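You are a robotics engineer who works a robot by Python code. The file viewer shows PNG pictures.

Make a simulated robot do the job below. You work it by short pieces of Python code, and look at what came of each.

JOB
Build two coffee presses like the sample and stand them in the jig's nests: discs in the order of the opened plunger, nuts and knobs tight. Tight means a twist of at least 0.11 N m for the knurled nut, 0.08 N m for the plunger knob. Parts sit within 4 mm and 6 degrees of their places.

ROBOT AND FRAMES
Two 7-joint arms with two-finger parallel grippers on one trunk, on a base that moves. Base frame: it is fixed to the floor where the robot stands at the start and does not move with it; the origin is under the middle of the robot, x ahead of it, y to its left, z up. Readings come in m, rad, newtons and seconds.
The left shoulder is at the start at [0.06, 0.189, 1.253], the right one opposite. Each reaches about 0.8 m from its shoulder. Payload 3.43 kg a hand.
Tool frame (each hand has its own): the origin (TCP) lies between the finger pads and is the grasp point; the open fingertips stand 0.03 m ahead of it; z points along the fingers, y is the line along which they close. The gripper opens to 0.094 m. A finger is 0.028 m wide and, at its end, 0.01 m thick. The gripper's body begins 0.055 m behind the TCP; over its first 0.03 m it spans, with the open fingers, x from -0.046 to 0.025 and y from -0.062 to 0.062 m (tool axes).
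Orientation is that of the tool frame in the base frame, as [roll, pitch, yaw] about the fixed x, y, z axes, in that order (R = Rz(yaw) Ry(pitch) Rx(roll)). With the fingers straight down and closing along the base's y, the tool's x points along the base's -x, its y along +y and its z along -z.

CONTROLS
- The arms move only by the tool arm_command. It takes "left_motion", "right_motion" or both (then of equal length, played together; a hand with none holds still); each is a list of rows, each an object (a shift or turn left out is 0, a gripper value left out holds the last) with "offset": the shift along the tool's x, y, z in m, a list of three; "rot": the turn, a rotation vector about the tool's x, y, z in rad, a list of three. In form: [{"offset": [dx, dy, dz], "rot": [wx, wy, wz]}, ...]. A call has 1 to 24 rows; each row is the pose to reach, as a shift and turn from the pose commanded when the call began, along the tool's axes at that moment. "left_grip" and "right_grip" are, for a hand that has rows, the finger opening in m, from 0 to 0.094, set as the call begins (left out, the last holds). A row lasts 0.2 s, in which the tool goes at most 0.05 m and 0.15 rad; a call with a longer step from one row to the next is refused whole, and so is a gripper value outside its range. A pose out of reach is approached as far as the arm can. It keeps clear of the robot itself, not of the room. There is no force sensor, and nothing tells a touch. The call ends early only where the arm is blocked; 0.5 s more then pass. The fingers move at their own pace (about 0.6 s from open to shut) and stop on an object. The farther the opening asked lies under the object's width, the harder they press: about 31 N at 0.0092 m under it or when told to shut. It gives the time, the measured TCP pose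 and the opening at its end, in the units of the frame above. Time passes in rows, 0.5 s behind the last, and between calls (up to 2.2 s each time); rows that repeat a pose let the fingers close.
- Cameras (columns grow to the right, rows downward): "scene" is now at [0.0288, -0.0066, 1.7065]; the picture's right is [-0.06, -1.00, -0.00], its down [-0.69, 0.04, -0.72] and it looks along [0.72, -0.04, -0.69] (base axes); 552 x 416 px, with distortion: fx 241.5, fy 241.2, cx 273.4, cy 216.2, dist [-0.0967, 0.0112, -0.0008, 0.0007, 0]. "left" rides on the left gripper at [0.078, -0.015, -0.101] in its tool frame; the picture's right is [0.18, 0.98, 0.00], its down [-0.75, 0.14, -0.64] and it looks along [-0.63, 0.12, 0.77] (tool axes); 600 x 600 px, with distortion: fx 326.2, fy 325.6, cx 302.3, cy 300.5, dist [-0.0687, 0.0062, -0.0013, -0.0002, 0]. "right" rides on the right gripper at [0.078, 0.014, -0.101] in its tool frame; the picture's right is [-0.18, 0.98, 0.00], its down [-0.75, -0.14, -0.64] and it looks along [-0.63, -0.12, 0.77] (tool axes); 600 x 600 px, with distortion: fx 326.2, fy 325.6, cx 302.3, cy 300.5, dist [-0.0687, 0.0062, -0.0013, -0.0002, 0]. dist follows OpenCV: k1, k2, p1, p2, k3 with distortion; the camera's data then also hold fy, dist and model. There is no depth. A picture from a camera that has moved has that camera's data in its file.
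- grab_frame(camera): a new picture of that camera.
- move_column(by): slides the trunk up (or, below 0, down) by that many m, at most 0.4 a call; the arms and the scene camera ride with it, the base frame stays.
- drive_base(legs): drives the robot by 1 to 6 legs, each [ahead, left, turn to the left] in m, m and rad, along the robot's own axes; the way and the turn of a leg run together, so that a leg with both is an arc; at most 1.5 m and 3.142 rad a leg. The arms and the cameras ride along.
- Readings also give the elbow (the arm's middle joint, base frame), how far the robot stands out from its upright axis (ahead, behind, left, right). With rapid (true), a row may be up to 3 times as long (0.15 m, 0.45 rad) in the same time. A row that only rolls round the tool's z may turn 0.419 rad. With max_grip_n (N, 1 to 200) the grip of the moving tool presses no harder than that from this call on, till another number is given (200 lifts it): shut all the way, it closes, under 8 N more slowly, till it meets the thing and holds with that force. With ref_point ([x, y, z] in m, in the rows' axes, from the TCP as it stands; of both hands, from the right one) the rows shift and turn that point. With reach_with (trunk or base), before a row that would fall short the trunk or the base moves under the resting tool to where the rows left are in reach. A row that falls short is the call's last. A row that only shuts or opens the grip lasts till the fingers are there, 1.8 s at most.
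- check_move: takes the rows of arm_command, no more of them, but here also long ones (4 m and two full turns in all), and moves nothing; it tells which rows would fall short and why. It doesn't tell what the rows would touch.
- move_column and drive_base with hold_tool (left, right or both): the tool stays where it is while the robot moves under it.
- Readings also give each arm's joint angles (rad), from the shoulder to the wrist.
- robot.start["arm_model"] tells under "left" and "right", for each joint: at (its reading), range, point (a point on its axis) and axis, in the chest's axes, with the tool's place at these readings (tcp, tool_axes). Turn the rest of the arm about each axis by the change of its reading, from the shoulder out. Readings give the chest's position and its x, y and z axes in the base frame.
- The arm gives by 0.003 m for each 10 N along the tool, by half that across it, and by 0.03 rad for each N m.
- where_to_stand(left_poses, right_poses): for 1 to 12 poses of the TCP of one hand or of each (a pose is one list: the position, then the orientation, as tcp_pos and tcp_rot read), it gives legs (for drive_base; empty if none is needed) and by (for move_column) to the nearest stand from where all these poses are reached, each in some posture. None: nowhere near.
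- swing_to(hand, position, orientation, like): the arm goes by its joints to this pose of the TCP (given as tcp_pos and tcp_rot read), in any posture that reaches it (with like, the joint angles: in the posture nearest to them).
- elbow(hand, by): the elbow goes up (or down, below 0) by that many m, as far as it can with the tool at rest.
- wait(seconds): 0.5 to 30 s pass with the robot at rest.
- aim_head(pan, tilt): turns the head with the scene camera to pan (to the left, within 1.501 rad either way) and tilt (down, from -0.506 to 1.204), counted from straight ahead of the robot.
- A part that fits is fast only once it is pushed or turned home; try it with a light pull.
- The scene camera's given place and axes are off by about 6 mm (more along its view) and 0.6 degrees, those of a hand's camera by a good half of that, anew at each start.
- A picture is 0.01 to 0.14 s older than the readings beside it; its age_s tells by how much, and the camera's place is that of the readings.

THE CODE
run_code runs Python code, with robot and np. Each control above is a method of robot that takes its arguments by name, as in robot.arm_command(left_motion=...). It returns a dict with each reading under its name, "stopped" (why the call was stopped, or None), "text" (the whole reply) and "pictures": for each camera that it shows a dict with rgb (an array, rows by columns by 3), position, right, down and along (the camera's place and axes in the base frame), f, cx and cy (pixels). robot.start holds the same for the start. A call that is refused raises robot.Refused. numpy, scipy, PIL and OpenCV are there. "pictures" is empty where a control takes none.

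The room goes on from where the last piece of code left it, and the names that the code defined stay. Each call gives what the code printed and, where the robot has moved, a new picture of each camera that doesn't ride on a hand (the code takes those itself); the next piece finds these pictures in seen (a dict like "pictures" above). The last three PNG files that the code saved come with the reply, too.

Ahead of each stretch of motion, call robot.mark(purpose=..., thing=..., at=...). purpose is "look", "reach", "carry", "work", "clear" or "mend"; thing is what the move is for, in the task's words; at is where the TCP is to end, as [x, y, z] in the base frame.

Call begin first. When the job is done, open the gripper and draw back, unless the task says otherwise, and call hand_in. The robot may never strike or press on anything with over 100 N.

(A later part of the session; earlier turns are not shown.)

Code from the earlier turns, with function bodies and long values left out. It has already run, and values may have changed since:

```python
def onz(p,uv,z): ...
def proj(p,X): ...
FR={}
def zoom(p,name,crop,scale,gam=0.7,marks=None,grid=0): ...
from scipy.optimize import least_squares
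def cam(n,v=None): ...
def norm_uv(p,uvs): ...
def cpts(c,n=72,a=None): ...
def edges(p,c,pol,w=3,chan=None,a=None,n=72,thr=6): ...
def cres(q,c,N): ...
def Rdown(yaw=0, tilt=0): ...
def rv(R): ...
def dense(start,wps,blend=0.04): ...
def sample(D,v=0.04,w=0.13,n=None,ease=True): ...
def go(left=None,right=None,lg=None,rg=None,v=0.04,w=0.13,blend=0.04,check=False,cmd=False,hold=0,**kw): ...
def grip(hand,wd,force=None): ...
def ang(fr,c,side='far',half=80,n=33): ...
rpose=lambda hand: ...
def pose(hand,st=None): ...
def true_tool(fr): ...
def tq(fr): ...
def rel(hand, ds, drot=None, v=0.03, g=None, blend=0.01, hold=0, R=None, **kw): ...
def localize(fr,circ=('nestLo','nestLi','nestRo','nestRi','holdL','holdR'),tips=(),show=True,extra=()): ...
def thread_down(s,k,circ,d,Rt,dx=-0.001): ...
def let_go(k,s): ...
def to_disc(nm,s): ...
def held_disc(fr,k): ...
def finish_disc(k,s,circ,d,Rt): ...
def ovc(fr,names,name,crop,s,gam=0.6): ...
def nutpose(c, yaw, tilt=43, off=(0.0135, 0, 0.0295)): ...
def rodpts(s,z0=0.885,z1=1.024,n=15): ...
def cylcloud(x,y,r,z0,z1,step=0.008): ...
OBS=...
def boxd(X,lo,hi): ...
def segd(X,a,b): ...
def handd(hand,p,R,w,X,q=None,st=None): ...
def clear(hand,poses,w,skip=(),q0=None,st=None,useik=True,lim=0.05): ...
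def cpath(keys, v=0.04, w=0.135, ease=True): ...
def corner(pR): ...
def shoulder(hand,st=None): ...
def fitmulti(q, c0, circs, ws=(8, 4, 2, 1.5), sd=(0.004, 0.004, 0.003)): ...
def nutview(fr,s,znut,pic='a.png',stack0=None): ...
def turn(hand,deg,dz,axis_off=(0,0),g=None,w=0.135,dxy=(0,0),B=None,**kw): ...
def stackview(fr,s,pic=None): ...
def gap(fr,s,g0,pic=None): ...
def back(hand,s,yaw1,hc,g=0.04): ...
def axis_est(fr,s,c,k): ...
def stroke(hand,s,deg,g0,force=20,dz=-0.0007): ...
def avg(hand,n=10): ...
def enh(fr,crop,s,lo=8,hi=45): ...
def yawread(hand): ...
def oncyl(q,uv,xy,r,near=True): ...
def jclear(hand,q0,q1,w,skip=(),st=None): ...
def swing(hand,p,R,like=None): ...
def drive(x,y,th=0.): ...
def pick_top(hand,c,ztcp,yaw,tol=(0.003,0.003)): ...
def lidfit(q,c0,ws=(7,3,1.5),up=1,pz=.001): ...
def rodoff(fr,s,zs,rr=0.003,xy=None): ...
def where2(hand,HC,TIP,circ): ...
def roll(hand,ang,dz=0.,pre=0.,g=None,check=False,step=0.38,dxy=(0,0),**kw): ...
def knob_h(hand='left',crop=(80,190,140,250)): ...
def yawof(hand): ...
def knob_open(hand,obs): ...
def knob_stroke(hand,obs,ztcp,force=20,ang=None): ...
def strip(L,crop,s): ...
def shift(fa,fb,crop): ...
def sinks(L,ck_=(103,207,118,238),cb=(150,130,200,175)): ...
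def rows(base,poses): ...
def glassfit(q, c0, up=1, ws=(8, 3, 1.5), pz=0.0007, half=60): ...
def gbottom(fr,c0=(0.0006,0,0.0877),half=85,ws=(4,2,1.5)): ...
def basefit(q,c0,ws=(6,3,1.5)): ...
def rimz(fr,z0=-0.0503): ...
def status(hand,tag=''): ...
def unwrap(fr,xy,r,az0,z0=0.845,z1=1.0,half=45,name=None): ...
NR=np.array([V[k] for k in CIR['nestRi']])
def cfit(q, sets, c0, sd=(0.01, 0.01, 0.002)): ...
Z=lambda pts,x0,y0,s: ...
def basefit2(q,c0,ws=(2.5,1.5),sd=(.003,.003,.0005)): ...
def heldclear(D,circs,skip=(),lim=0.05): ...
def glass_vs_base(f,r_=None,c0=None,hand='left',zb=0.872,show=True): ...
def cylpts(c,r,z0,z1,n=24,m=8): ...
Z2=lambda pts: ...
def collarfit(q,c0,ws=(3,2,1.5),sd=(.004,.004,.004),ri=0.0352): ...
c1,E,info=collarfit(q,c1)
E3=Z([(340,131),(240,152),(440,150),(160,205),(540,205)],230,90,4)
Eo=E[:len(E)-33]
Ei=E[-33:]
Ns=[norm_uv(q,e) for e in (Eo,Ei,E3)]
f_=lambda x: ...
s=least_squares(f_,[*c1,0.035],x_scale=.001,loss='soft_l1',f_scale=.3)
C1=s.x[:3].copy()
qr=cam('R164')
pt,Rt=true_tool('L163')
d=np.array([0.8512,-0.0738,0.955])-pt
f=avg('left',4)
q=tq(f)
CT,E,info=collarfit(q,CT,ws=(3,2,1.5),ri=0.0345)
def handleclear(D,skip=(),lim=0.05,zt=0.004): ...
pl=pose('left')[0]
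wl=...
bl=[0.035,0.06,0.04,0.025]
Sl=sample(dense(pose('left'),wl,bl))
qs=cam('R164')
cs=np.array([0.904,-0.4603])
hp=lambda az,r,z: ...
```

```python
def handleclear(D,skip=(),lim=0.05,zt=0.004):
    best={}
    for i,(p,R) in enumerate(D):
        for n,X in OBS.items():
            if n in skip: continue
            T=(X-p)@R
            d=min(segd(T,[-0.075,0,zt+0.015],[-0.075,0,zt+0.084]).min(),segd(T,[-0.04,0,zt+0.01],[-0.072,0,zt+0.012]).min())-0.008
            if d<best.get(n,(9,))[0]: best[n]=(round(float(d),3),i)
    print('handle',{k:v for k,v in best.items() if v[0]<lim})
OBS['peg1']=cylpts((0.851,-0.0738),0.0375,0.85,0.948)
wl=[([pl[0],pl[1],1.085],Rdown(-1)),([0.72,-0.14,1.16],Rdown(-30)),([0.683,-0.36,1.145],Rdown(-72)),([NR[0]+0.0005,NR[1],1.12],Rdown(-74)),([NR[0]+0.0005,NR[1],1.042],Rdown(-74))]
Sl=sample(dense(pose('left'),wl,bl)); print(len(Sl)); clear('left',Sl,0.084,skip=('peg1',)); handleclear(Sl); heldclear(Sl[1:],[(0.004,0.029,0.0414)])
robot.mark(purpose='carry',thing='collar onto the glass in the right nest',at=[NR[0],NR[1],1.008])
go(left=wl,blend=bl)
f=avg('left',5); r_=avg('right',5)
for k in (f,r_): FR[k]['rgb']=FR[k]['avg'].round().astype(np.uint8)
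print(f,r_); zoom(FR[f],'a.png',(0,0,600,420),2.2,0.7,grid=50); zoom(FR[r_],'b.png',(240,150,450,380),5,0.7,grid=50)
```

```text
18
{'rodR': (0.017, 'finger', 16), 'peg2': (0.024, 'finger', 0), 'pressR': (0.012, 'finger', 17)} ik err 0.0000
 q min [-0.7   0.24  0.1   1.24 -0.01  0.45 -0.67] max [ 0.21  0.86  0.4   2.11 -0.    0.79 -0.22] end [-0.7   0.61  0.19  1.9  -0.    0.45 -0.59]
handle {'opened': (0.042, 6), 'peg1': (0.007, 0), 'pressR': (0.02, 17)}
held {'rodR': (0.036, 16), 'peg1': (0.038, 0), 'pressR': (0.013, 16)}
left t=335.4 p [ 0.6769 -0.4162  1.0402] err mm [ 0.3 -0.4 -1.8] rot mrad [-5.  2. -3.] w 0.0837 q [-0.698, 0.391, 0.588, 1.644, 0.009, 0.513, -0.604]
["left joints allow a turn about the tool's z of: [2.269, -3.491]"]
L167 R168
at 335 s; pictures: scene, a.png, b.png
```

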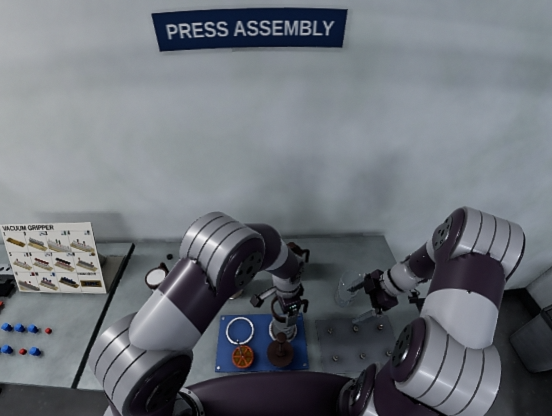

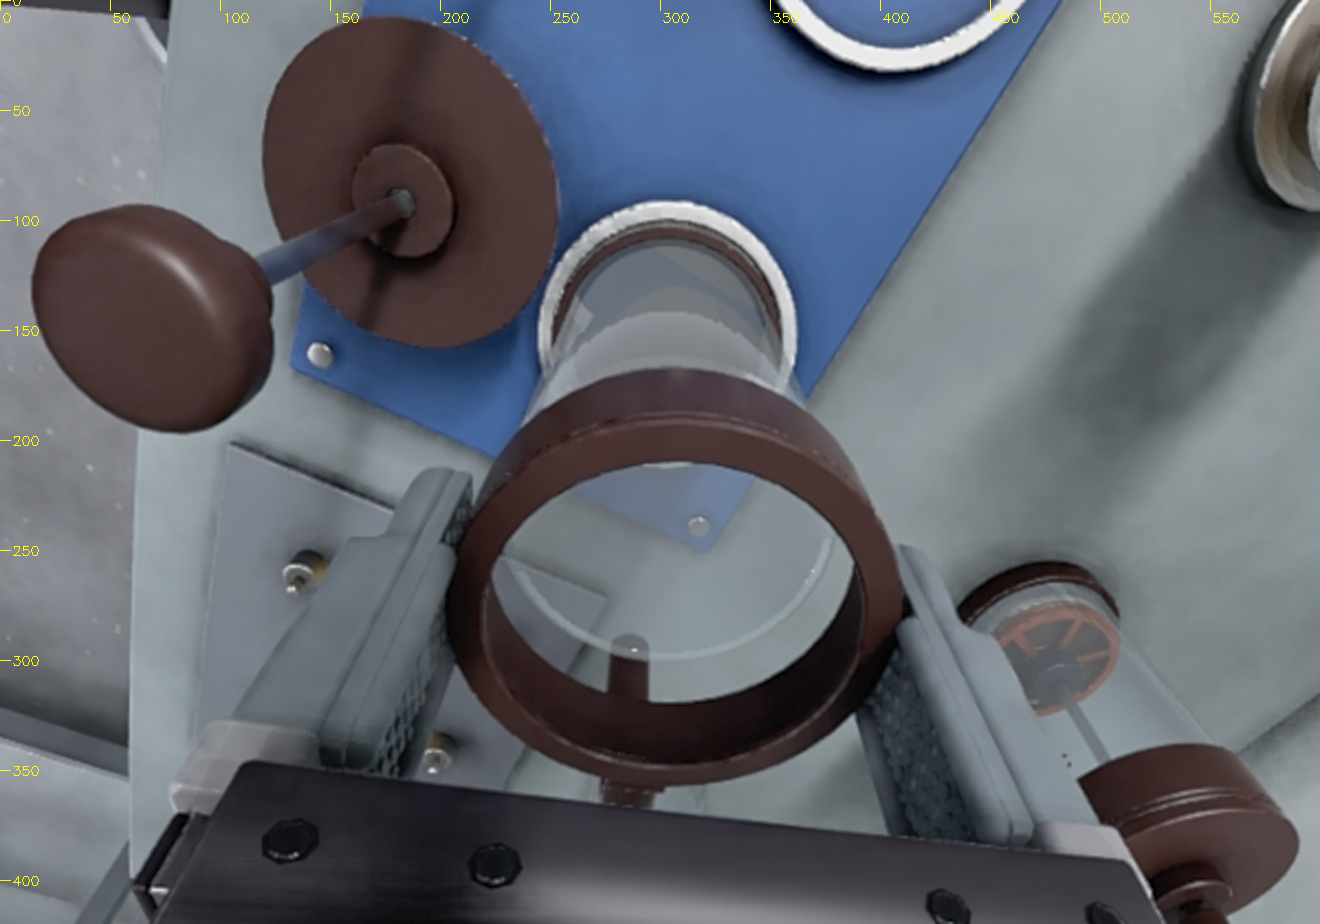

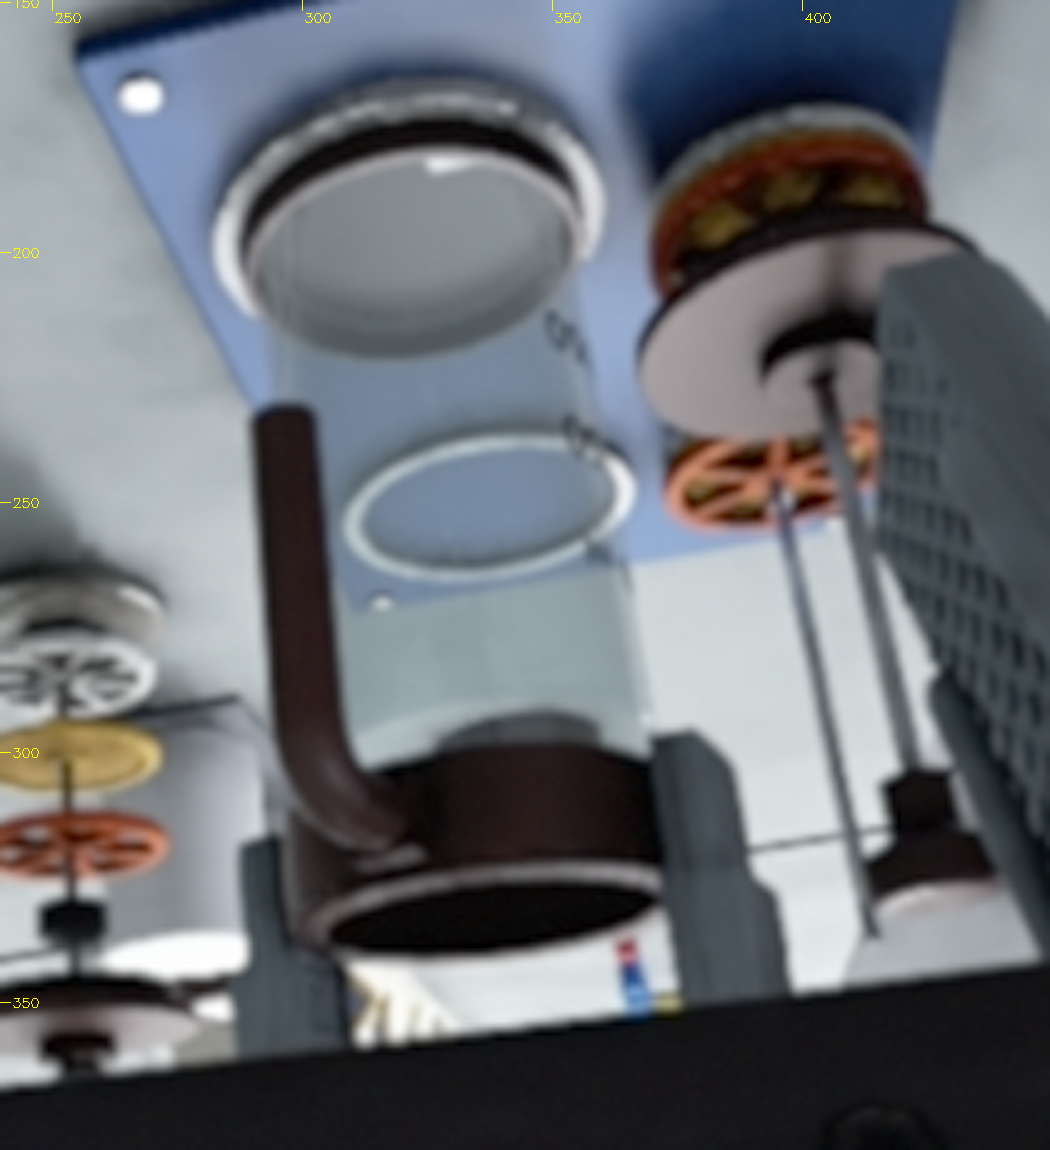

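```python
def collar_vs_glass(f,zr=None,show=True,nest=NR,circ=('nestRo',)):
    q=tq(f); q['rgb']=FR[f]['avg']; pt,Rt=true_tool(f)
    g0=(np.array([nest[0],nest[1],1.0003])-pt)@Rt
    ct,E0,i0=collarfit(q,CT,ws=(2,1.5),ri=0.0345,sd=(.001,.001,.001))
    cb,E1,i1=fitmulti(q,[ct[0],ct[1],ct[2]+0.0245],[(0,.0414,'near',55,1,None,5),(0,.0386,'far',45,-1,None,5)],ws=(5,3,1.5),sd=(.002,.002,.003))
    g,E2,i2=fitmulti(q,g0,[(0,.038,'far',62,-1,None,1.5),(0,.0355,'far',62,1,None,1.5)],ws=(5,3,1.5),sd=(.003,.003,.0005))
    print('collar top',ct,i0,'bottom',cb,i1,'\nrim prior',g0,'fit',g,i2,'world rim',pt+Rt@g,'\nrim-collar bottom world mm',np.round(Rt@(g-cb)*1e3,1))
    if show: zoom(q,'a.png',(190,140,430,380),5,0.7,marks=[(E1,(255,0,0)),(E2,(0,255,255)),proj(q,cpts([*g,.038],36))])
    return g,cb
pt,Rt=localize('L167',circ=('nestLo',)); print(pt,rv(Rt@Rdown(-74).T))
g,cb=collar_vs_glass('L167')
```

```text
L167 loc: screws 2 [-0.1 -0.1  0.2  0.3] edges [] corr [ 0.6  0.9 -0.4 -2.5  1.   1.2]
[ 0.6778 -0.4165  1.0413] [-0.0063 -0.0007 -0.0036]
collar top [0.0001 0.     0.0045] [(28, 0.14), (25, -0.05)] bottom [-0.0003 -0.0002  0.0295] [(33, 0.01), (28, -0.04)] 
rim prior [ 0.0014 -0.0014  0.041 ] fit [-0.0001 -0.0011  0.0446] [(33, -0.1), (33, 0.03)] world rim [ 0.6769 -0.4171  0.9967] 
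rim-collar bottom world mm [ -0.9  -0.2 -15. ]
at 335 s; pictures: a.png
```

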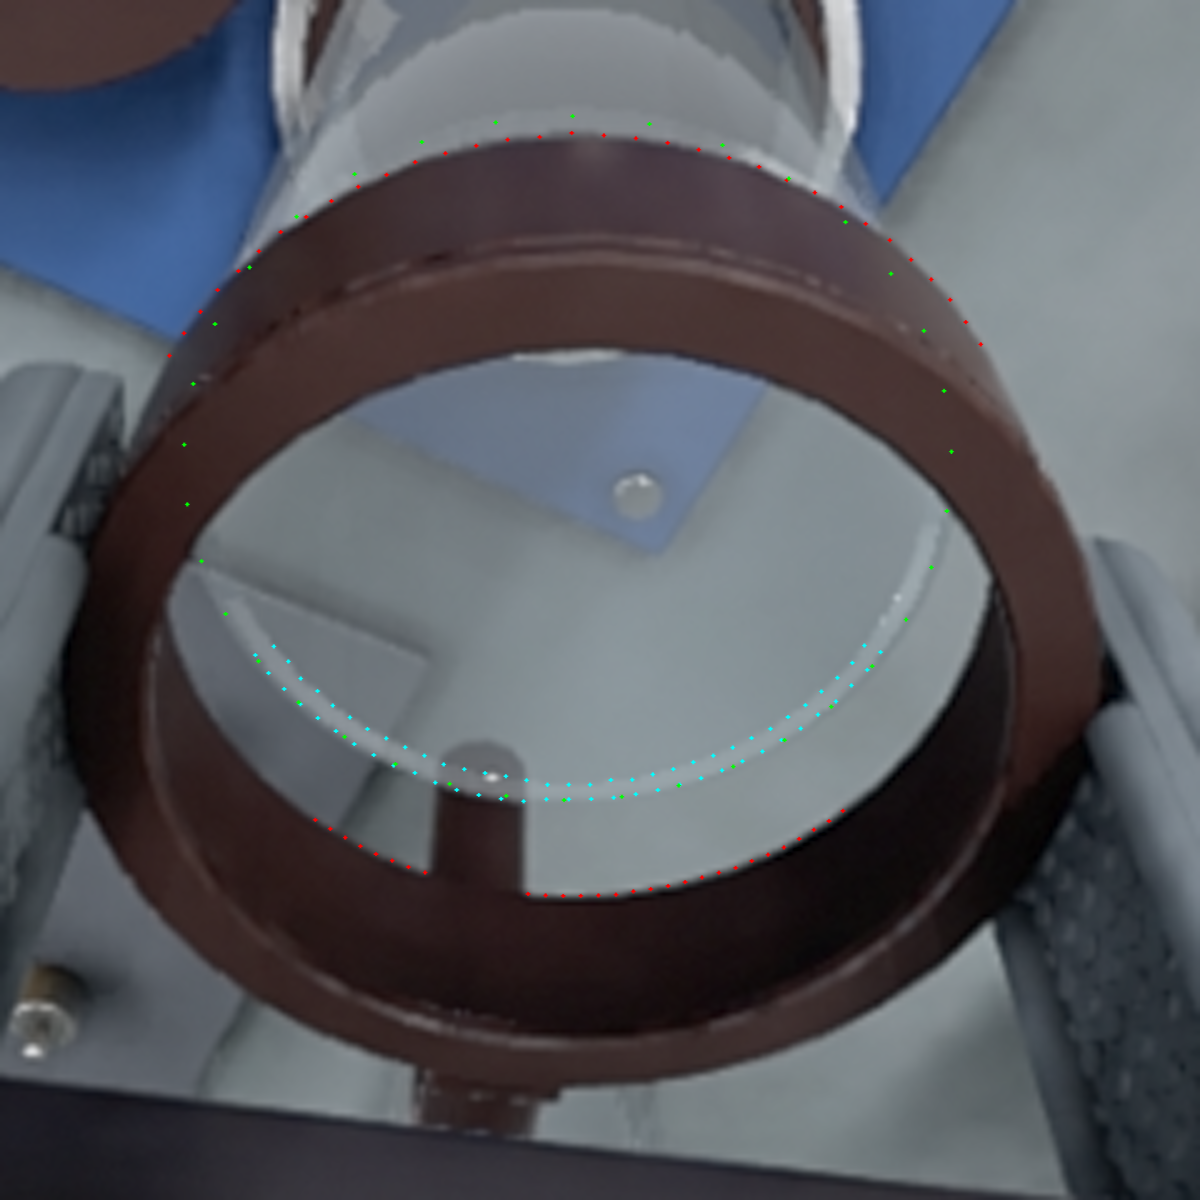

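```python
q=tq('L167'); q['rgb']=FR['L167']['avg']
zoom(q,'a.png',(240,145,370,200),10,1.0)
Eo=edges(q,[*g,.038],-1,2,None,ang(q,[*g,.038],'far',75),thr=1.2); Ei=edges(q,[*g,.0355],1,2,None,ang(q,[*g,.038],'far',75),thr=1.2)
En=edges(q,[g[0]+0.0008,g[1],g[2],.038],-1,2,None,ang(q,[*g,.038],'near',16,11),thr=1.0); print(np.round(En,1))
Ns=[norm_uv(q,e) for e in (Eo,Ei,En)]
for zf in (0.041,0.0425,0.044):
    f_=lambda x:np.concatenate([cres(q,[x[0],x[1],zf,r],N) for r,N in zip((x[2],x[3],x[2]),Ns)])
    s=least_squares(f_,[g[0],g[1],.038,.0355],x_scale=.001,loss='cauchy',f_scale=.3); print(zf,s.x,s.cost)
localize('R168',circ=('nestRo',)); qr=cam('R168')
cw=pt+Rt@cb
zoom(qr,'b.png',(280,270,390,350),10,0.7,marks=[proj(qr,cpts([0.6769,-0.4171,1.0003,.038],36)),(proj(qr,cpts([*cw,.0414],36)),(0,255,255))])
```

```text
[[278.8 165. ]
 [283.5 163.5]
 [288.4 162.7]
 [293.2 161.6]
 [298.2 161.6]
 [303.1 160.8]
 [308.1 161.3]
 [313.  161.7]
 [317.9 162.4]
 [322.7 163.3]
 [327.4 164.6]]
0.041 [ 0.0023 -0.0015  0.0373  0.0349] 2.2797907226782224
0.0425 [ 0.0015 -0.0013  0.0377  0.0353] 2.279790722962015
0.044 [ 0.0006 -0.0011  0.0381  0.0357] 2.2797907230914207
R168 loc: screws 2 [ 0.2  0.4 -0.4 -0.4] edges [7] corr [ 0.1 -0.4 -0.6  2.8 -0.6  4. ]
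at 335 s; pictures: a.png, b.png
```

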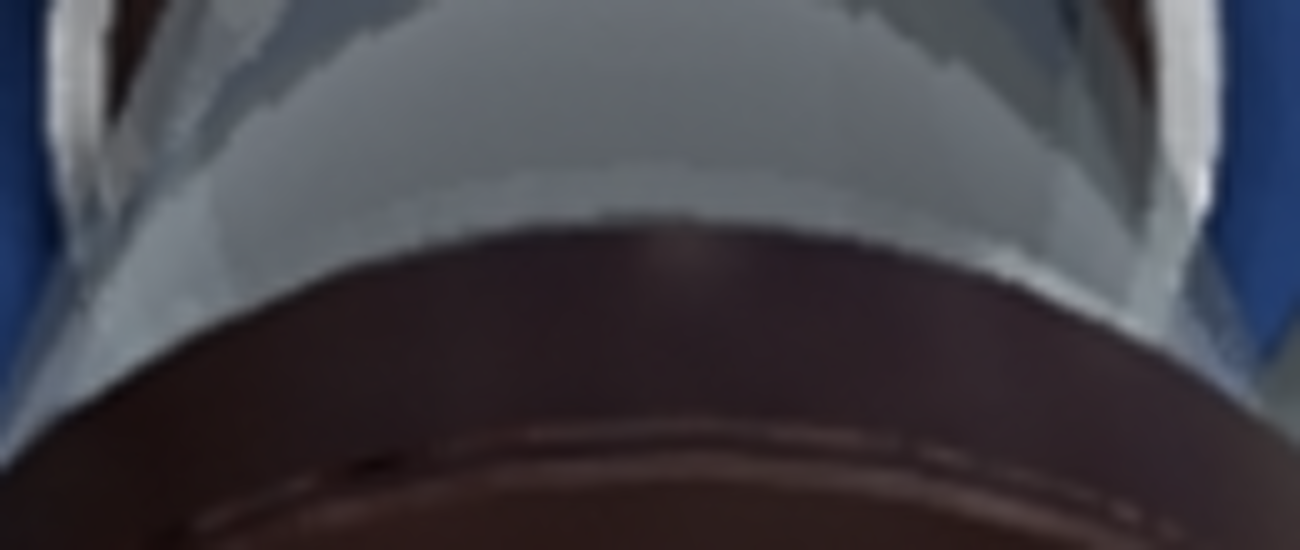

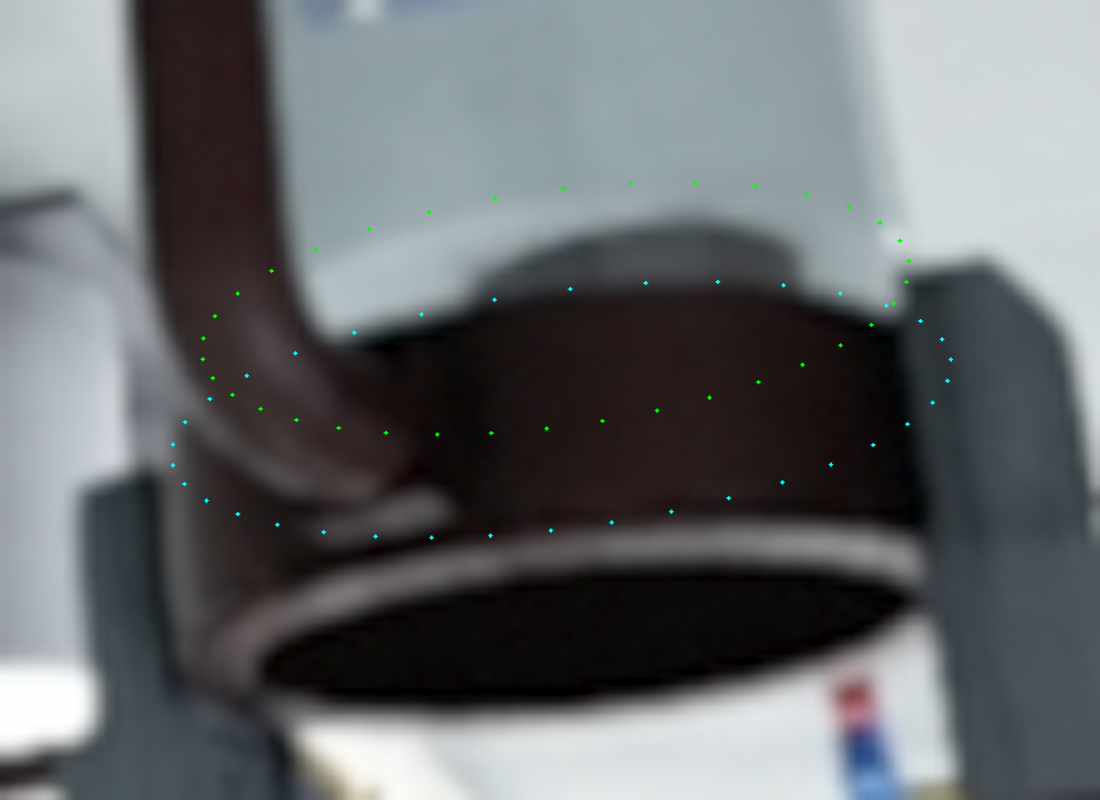

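```python
rel('left',[[-0.0013,0.0009,-0.009]],drot=[0.004,0,0],v=0.006)
def look2():
    f=avg('left',5); r_=avg('right',5)
    for k in (f,r_): FR[k]['rgb']=FR[k]['avg'].round().astype(np.uint8)
    print(f,r_); return f,r_
f,r_=look2()
pt,Rt=localize(f,circ=('nestLo',)); print(pt,rv(Rt@Rdown(-74).T),rpose('left')[0])
def rimfar(f,g0,zs):
    q=tq(f); q['rgb']=FR[f]['avg']
    g,E2,i2=fitmulti(q,g0,[(0,.0377,'far',62,-1,None,1.5),(0,.0353,'far',62,1,None,1.5)],ws=(5,3,1.5),sd=(.003,.003,.0005))
    for z in zs:
        g2,E2,i2=fitmulti(q,[g[0],g[1],z],[(0,.0377,'far',70,-1,None,1.5),(0,.0353,'far',70,1,None,1.5)],ws=(3,1.5),sd=(.003,.003,.00002)); print('z',z,g2,i2)
    zoom(q,'a.png',(190,140,430,380),5,0.7,marks=[(E2,(0,255,255))])
    return g
print(rimfar(f,[0,0,0.0335],(0.032,0.0335,0.035)))
zoom(FR[r_],'b.png',(280,270,390,350),10,0.7)
```

```text
left t=337.0 p [ 0.6746 -0.4152  1.0317] err mm [-1.   0.   0.5] rot mrad [ 7.  0. -0.] w 0.0837 q [-0.703, 0.407, 0.599, 1.642, -0.007, 0.499, -0.586]
["left joints allow a turn about the tool's z of: [2.269, -3.491]"]
L169 R170
L169 loc: screws 2 [-0.1 -0.2  0.2  0.3] edges [] corr [ 0.6  0.9 -0.6 -2.4  1.   1.8]
[ 0.6755 -0.4154  1.0329] [ 0.0052 -0.0005 -0.0041] [ 0.6744 -0.4152  1.0343]
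z 0.032 [-0.0037  0.0006  0.032 ] [(28, -0.11), (10, 0.33)]
z 0.0335 [-0.0007 -0.      0.0335] [(33, 0.1), (33, -0.14)]
z 0.035 [-0.0021  0.0003  0.035 ] [(33, 0.08), (33, -0.07)]
[-0.0024  0.0003  0.0353]
at 337 s; pictures: scene, a.png, b.png
```

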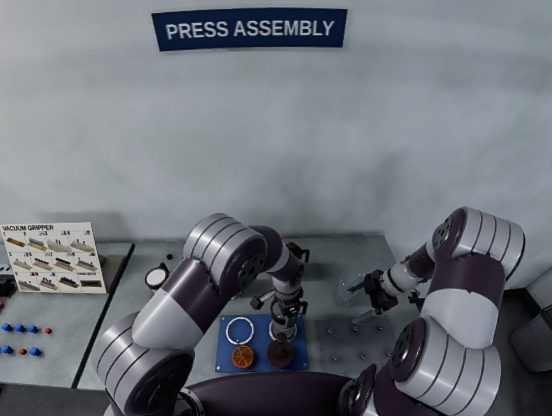

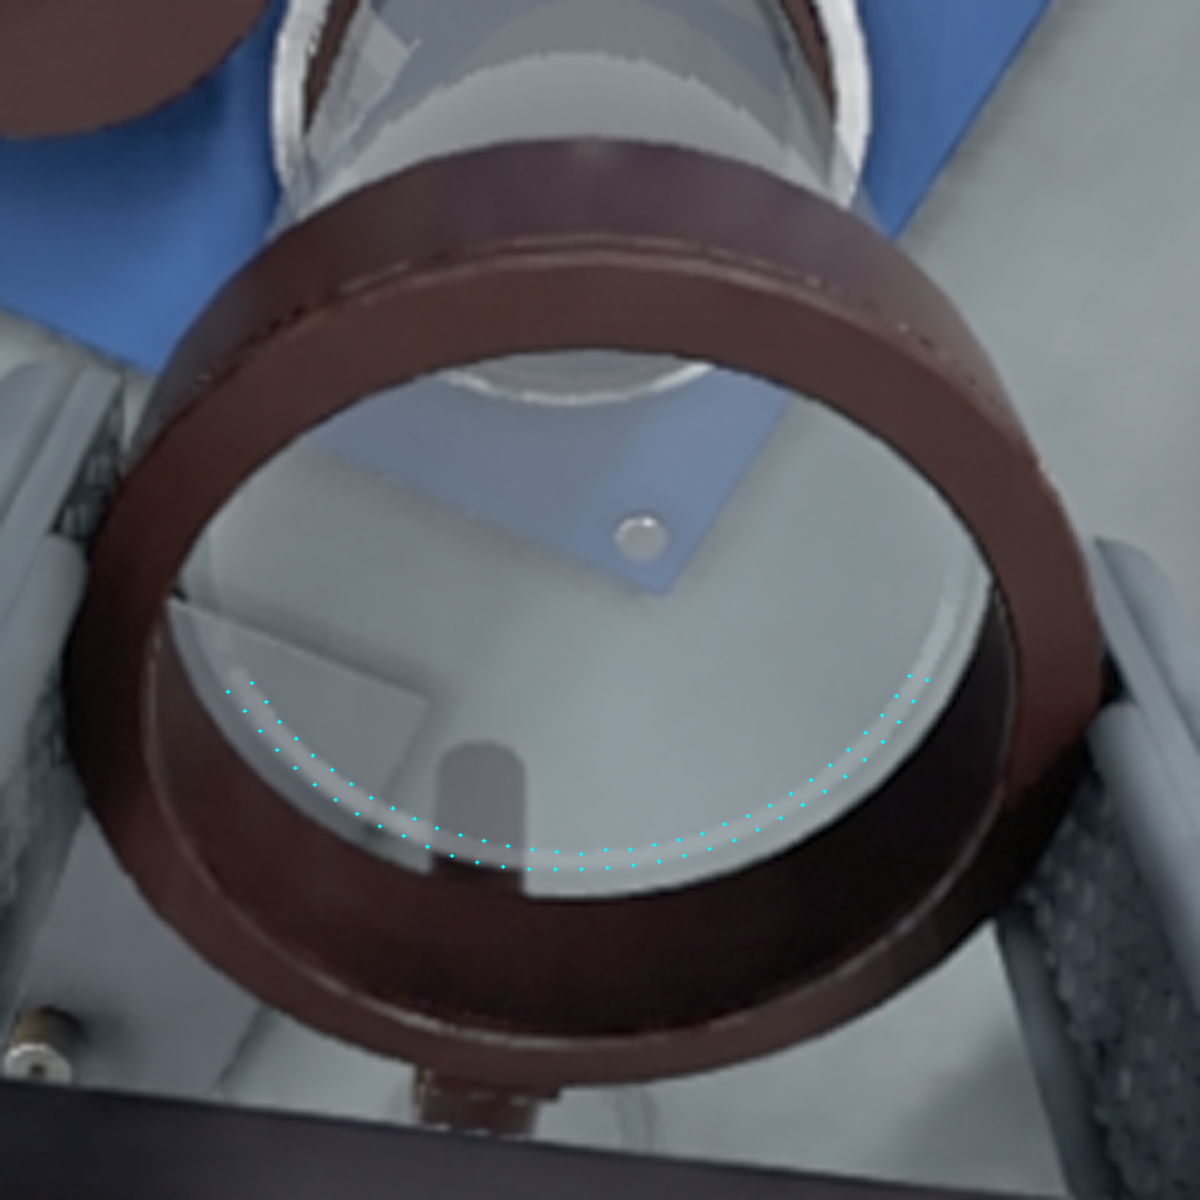

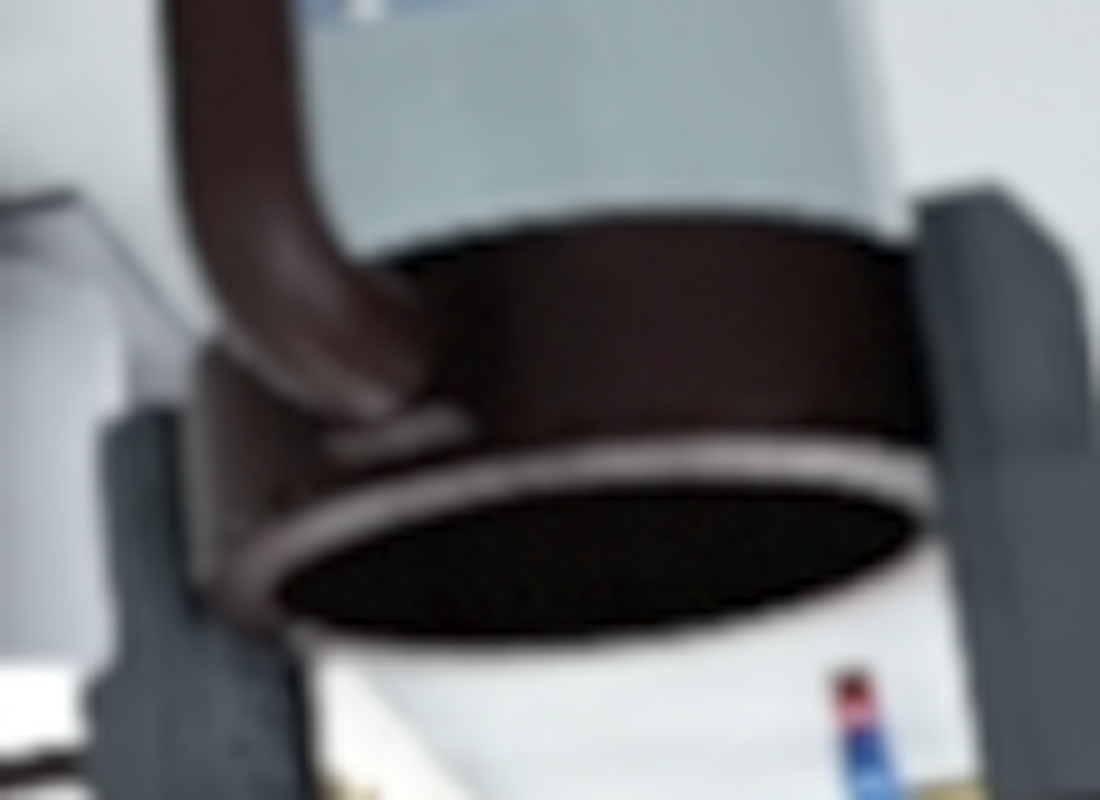

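```python
rel('left',[[0.0002,-0.0002,-0.0095]],v=0.004)
f,r_=look2()
pt,Rt=localize(f,circ=('nestLo',)); print(pt,rv(Rt@Rdown(-74).T),rpose('left')[0])
q=tq(f); zoom(q,'a.png',(190,100,430,380),4,0.6)
zoom(FR[r_],'b.png',(240,150,450,380),5,0.7)
```

```text
left t=338.0 p [ 0.6741 -0.4171  1.0232] err mm [-0.7 -1.7  1.1] rot mrad [-0. -1.  1.] w 0.0837 q [-0.703, 0.428, 0.607, 1.634, -0.009, 0.476, -0.585]
["left joints allow a turn about the tool's z of: [2.269, -3.491]"]
L171 R172
L171 loc: screws 2 [-0.1 -0.3  0.3  0.3] edges [] corr [ 1.3  0.  -1.1  0.1  2.2  3. ]
[ 0.6751 -0.4158  1.0241] [ 0.0082 -0.0022 -0.0035] [ 0.6745 -0.4145  1.0229]
at 338 s; pictures: scene, a.png, b.png
```

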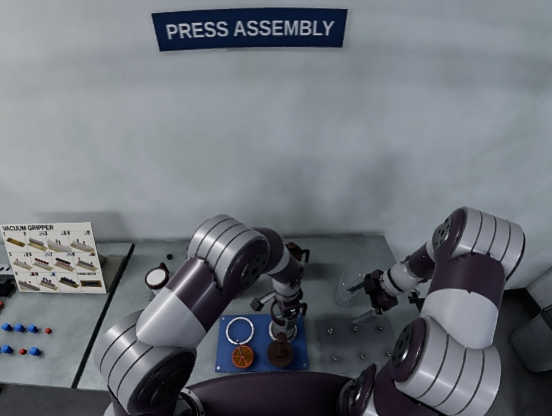

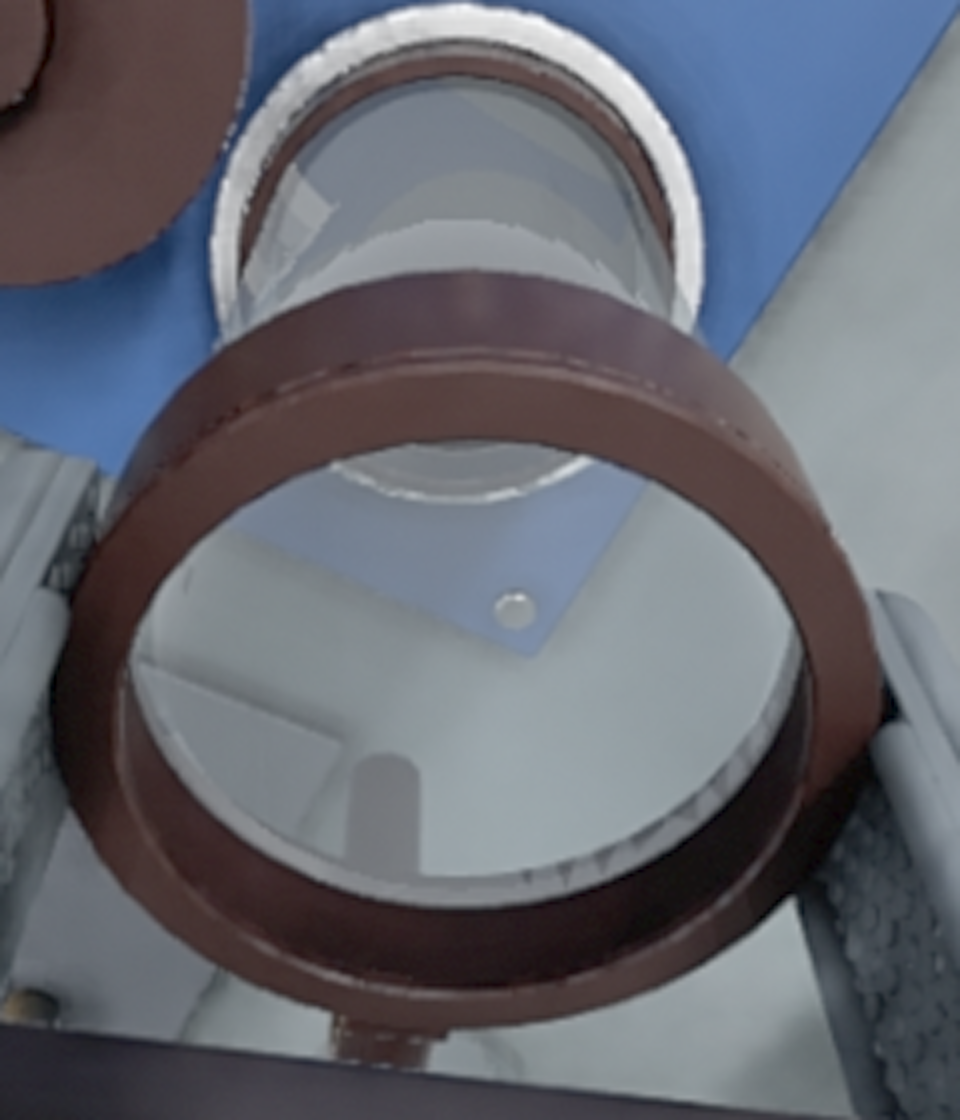

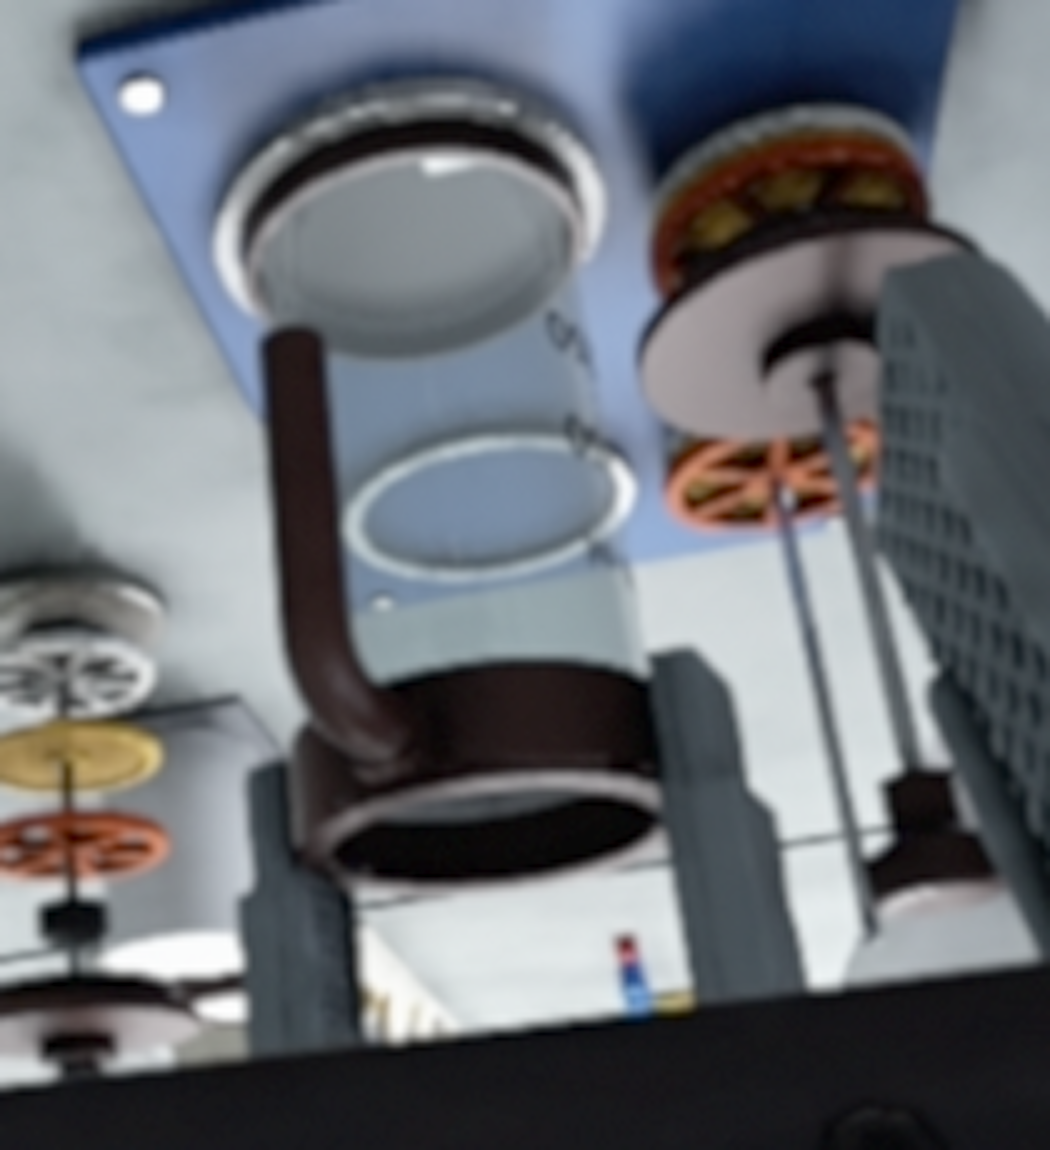

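```python
robot.mark(purpose='work',thing='collar: press home on the glass',at=[0.6755,-0.4157,1.0085])
rel('left',[[0.0003,0,-0.0235]],drot=[-0.002,0,0],v=0.005,hold=1)
f,r_=look2()
pt,Rt=localize(f,circ=('nestLo',)); print(pt,rv(Rt@Rdown(-74).T),rpose('left')[0])
q=tq(f); q['rgb']=FR[f]['avg']; print(collarfit(q,CT,ws=(2,1.5),ri=0.0345)[::2]); zoom(q,'a.png',(190,100,430,380),4,0.6)
zoom(FR[r_],'b.png',(240,150,450,380),5,0.7)
```

```text
left t=339.5 p [ 0.674  -0.4179  1.0063] err mm [-0.4 -0.8  6.6] rot mrad [-5. -9.  1.] w 0.0837 q [-0.705, 0.464, 0.627, 1.614, -0.014, 0.429, -0.576]
["left joints allow a turn about the tool's z of: [2.269, -3.491]"]
L173 R174
L173 loc: screws 2 [-0.2 -0.3  0.4  0.4] edges [] corr [ 1.5 -0.  -1.6  0.2  2.4  3.5]
[ 0.6751 -0.4162  1.0075] [ 0.0019 -0.0117 -0.0027] [ 0.6747 -0.4149  1.0081]
(array([-0.    ,  0.0001,  0.0047]), [(26, 0.11), (33, -0.11)])
at 340 s; pictures: scene, a.png, b.png
```

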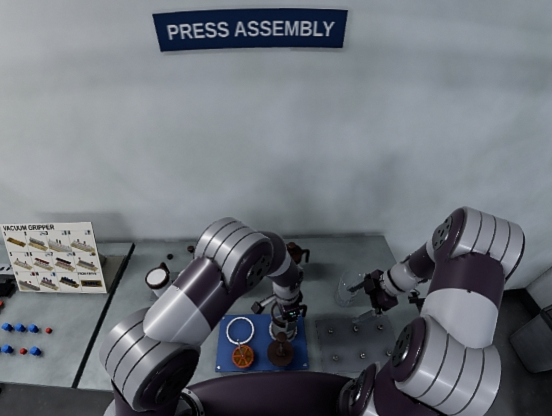

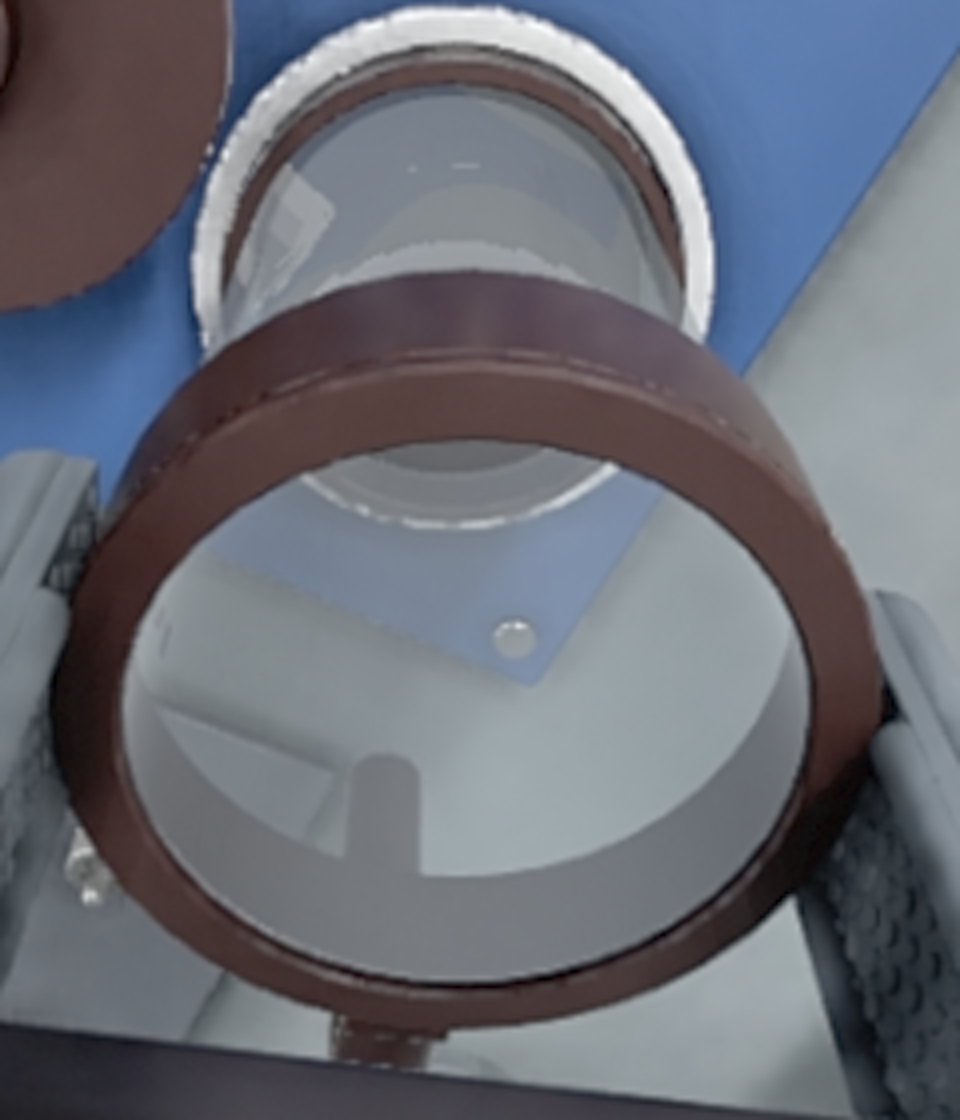

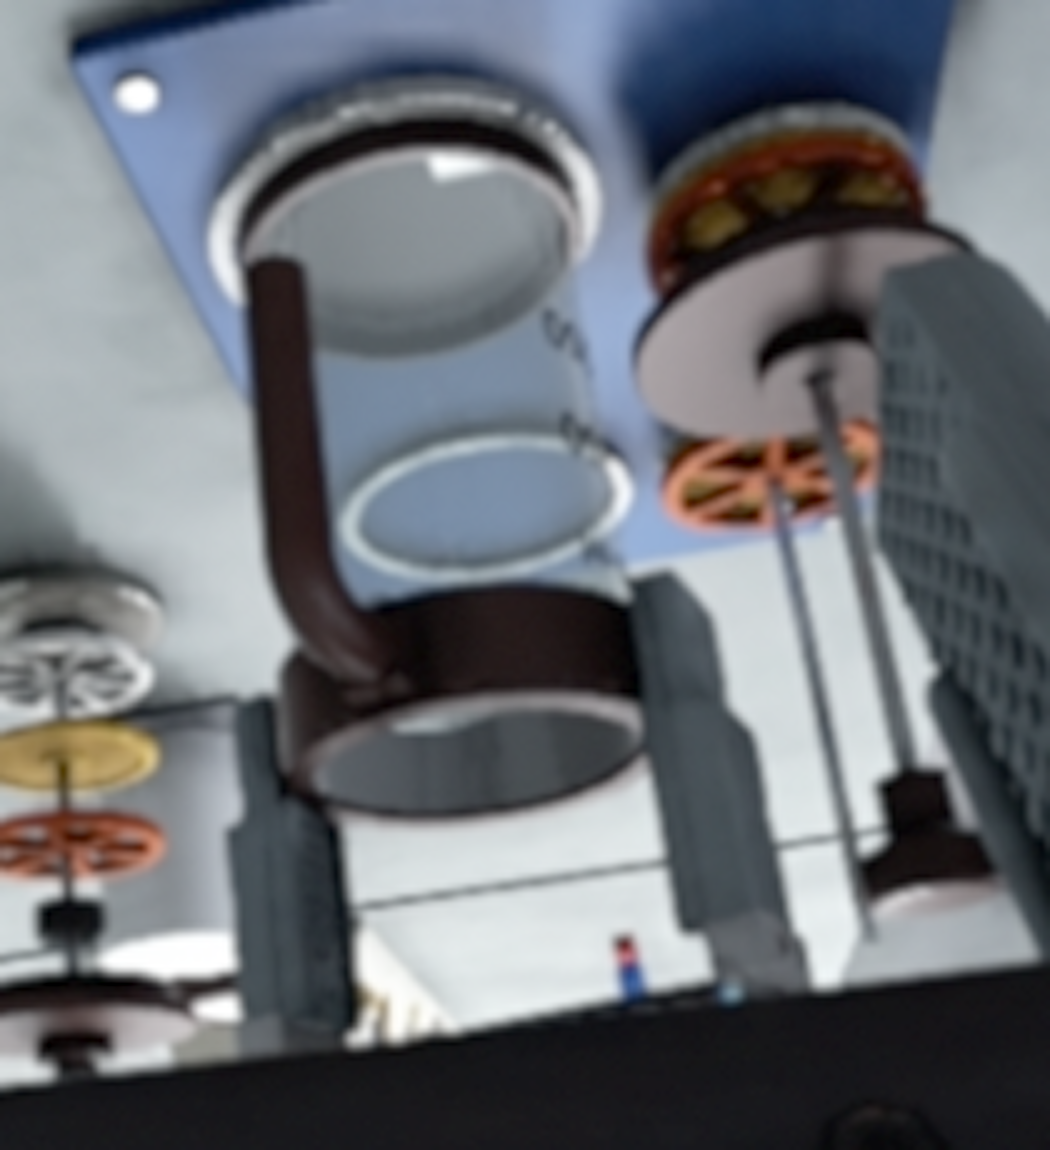

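```python
robot.mark(purpose='work',thing='collar: light pull to check the fit',at=[0.6755,-0.4157,1.012])
rel('left',[[0,0,0.0115]],v=0.006)
f,r_=look2()
pt,Rt=localize(f,circ=('nestLo',)); print(pt,rv(Rt@Rdown(-74).T),rpose('left')[0])
q=tq(f); zoom(q,'a.png',(190,100,430,380),4,0.6)
zoom(FR[r_],'b.png',(240,150,450,380),5,0.7)
```

```text
left t=340.8 p [ 0.6751 -0.4165  1.0111] err mm [ 1.1  1.4 -6.7] rot mrad [ 5. 11. -1.] w 0.0837 q [-0.702, 0.459, 0.618, 1.616, -0.003, 0.454, -0.588]
["left joints allow a turn about the tool's z of: [2.269, -3.491]"]
L175 R176
L175 loc: screws 2 [-0.1 -0.2  0.3  0.3] edges [] corr [ 1.   0.8 -0.8 -1.9  1.7  2.2]
[ 0.6763 -0.4162  1.0124] [ 0.0042 -0.0007 -0.0032] [ 0.6757 -0.4154  1.0124]
at 341 s; pictures: scene, a.png, b.png
```

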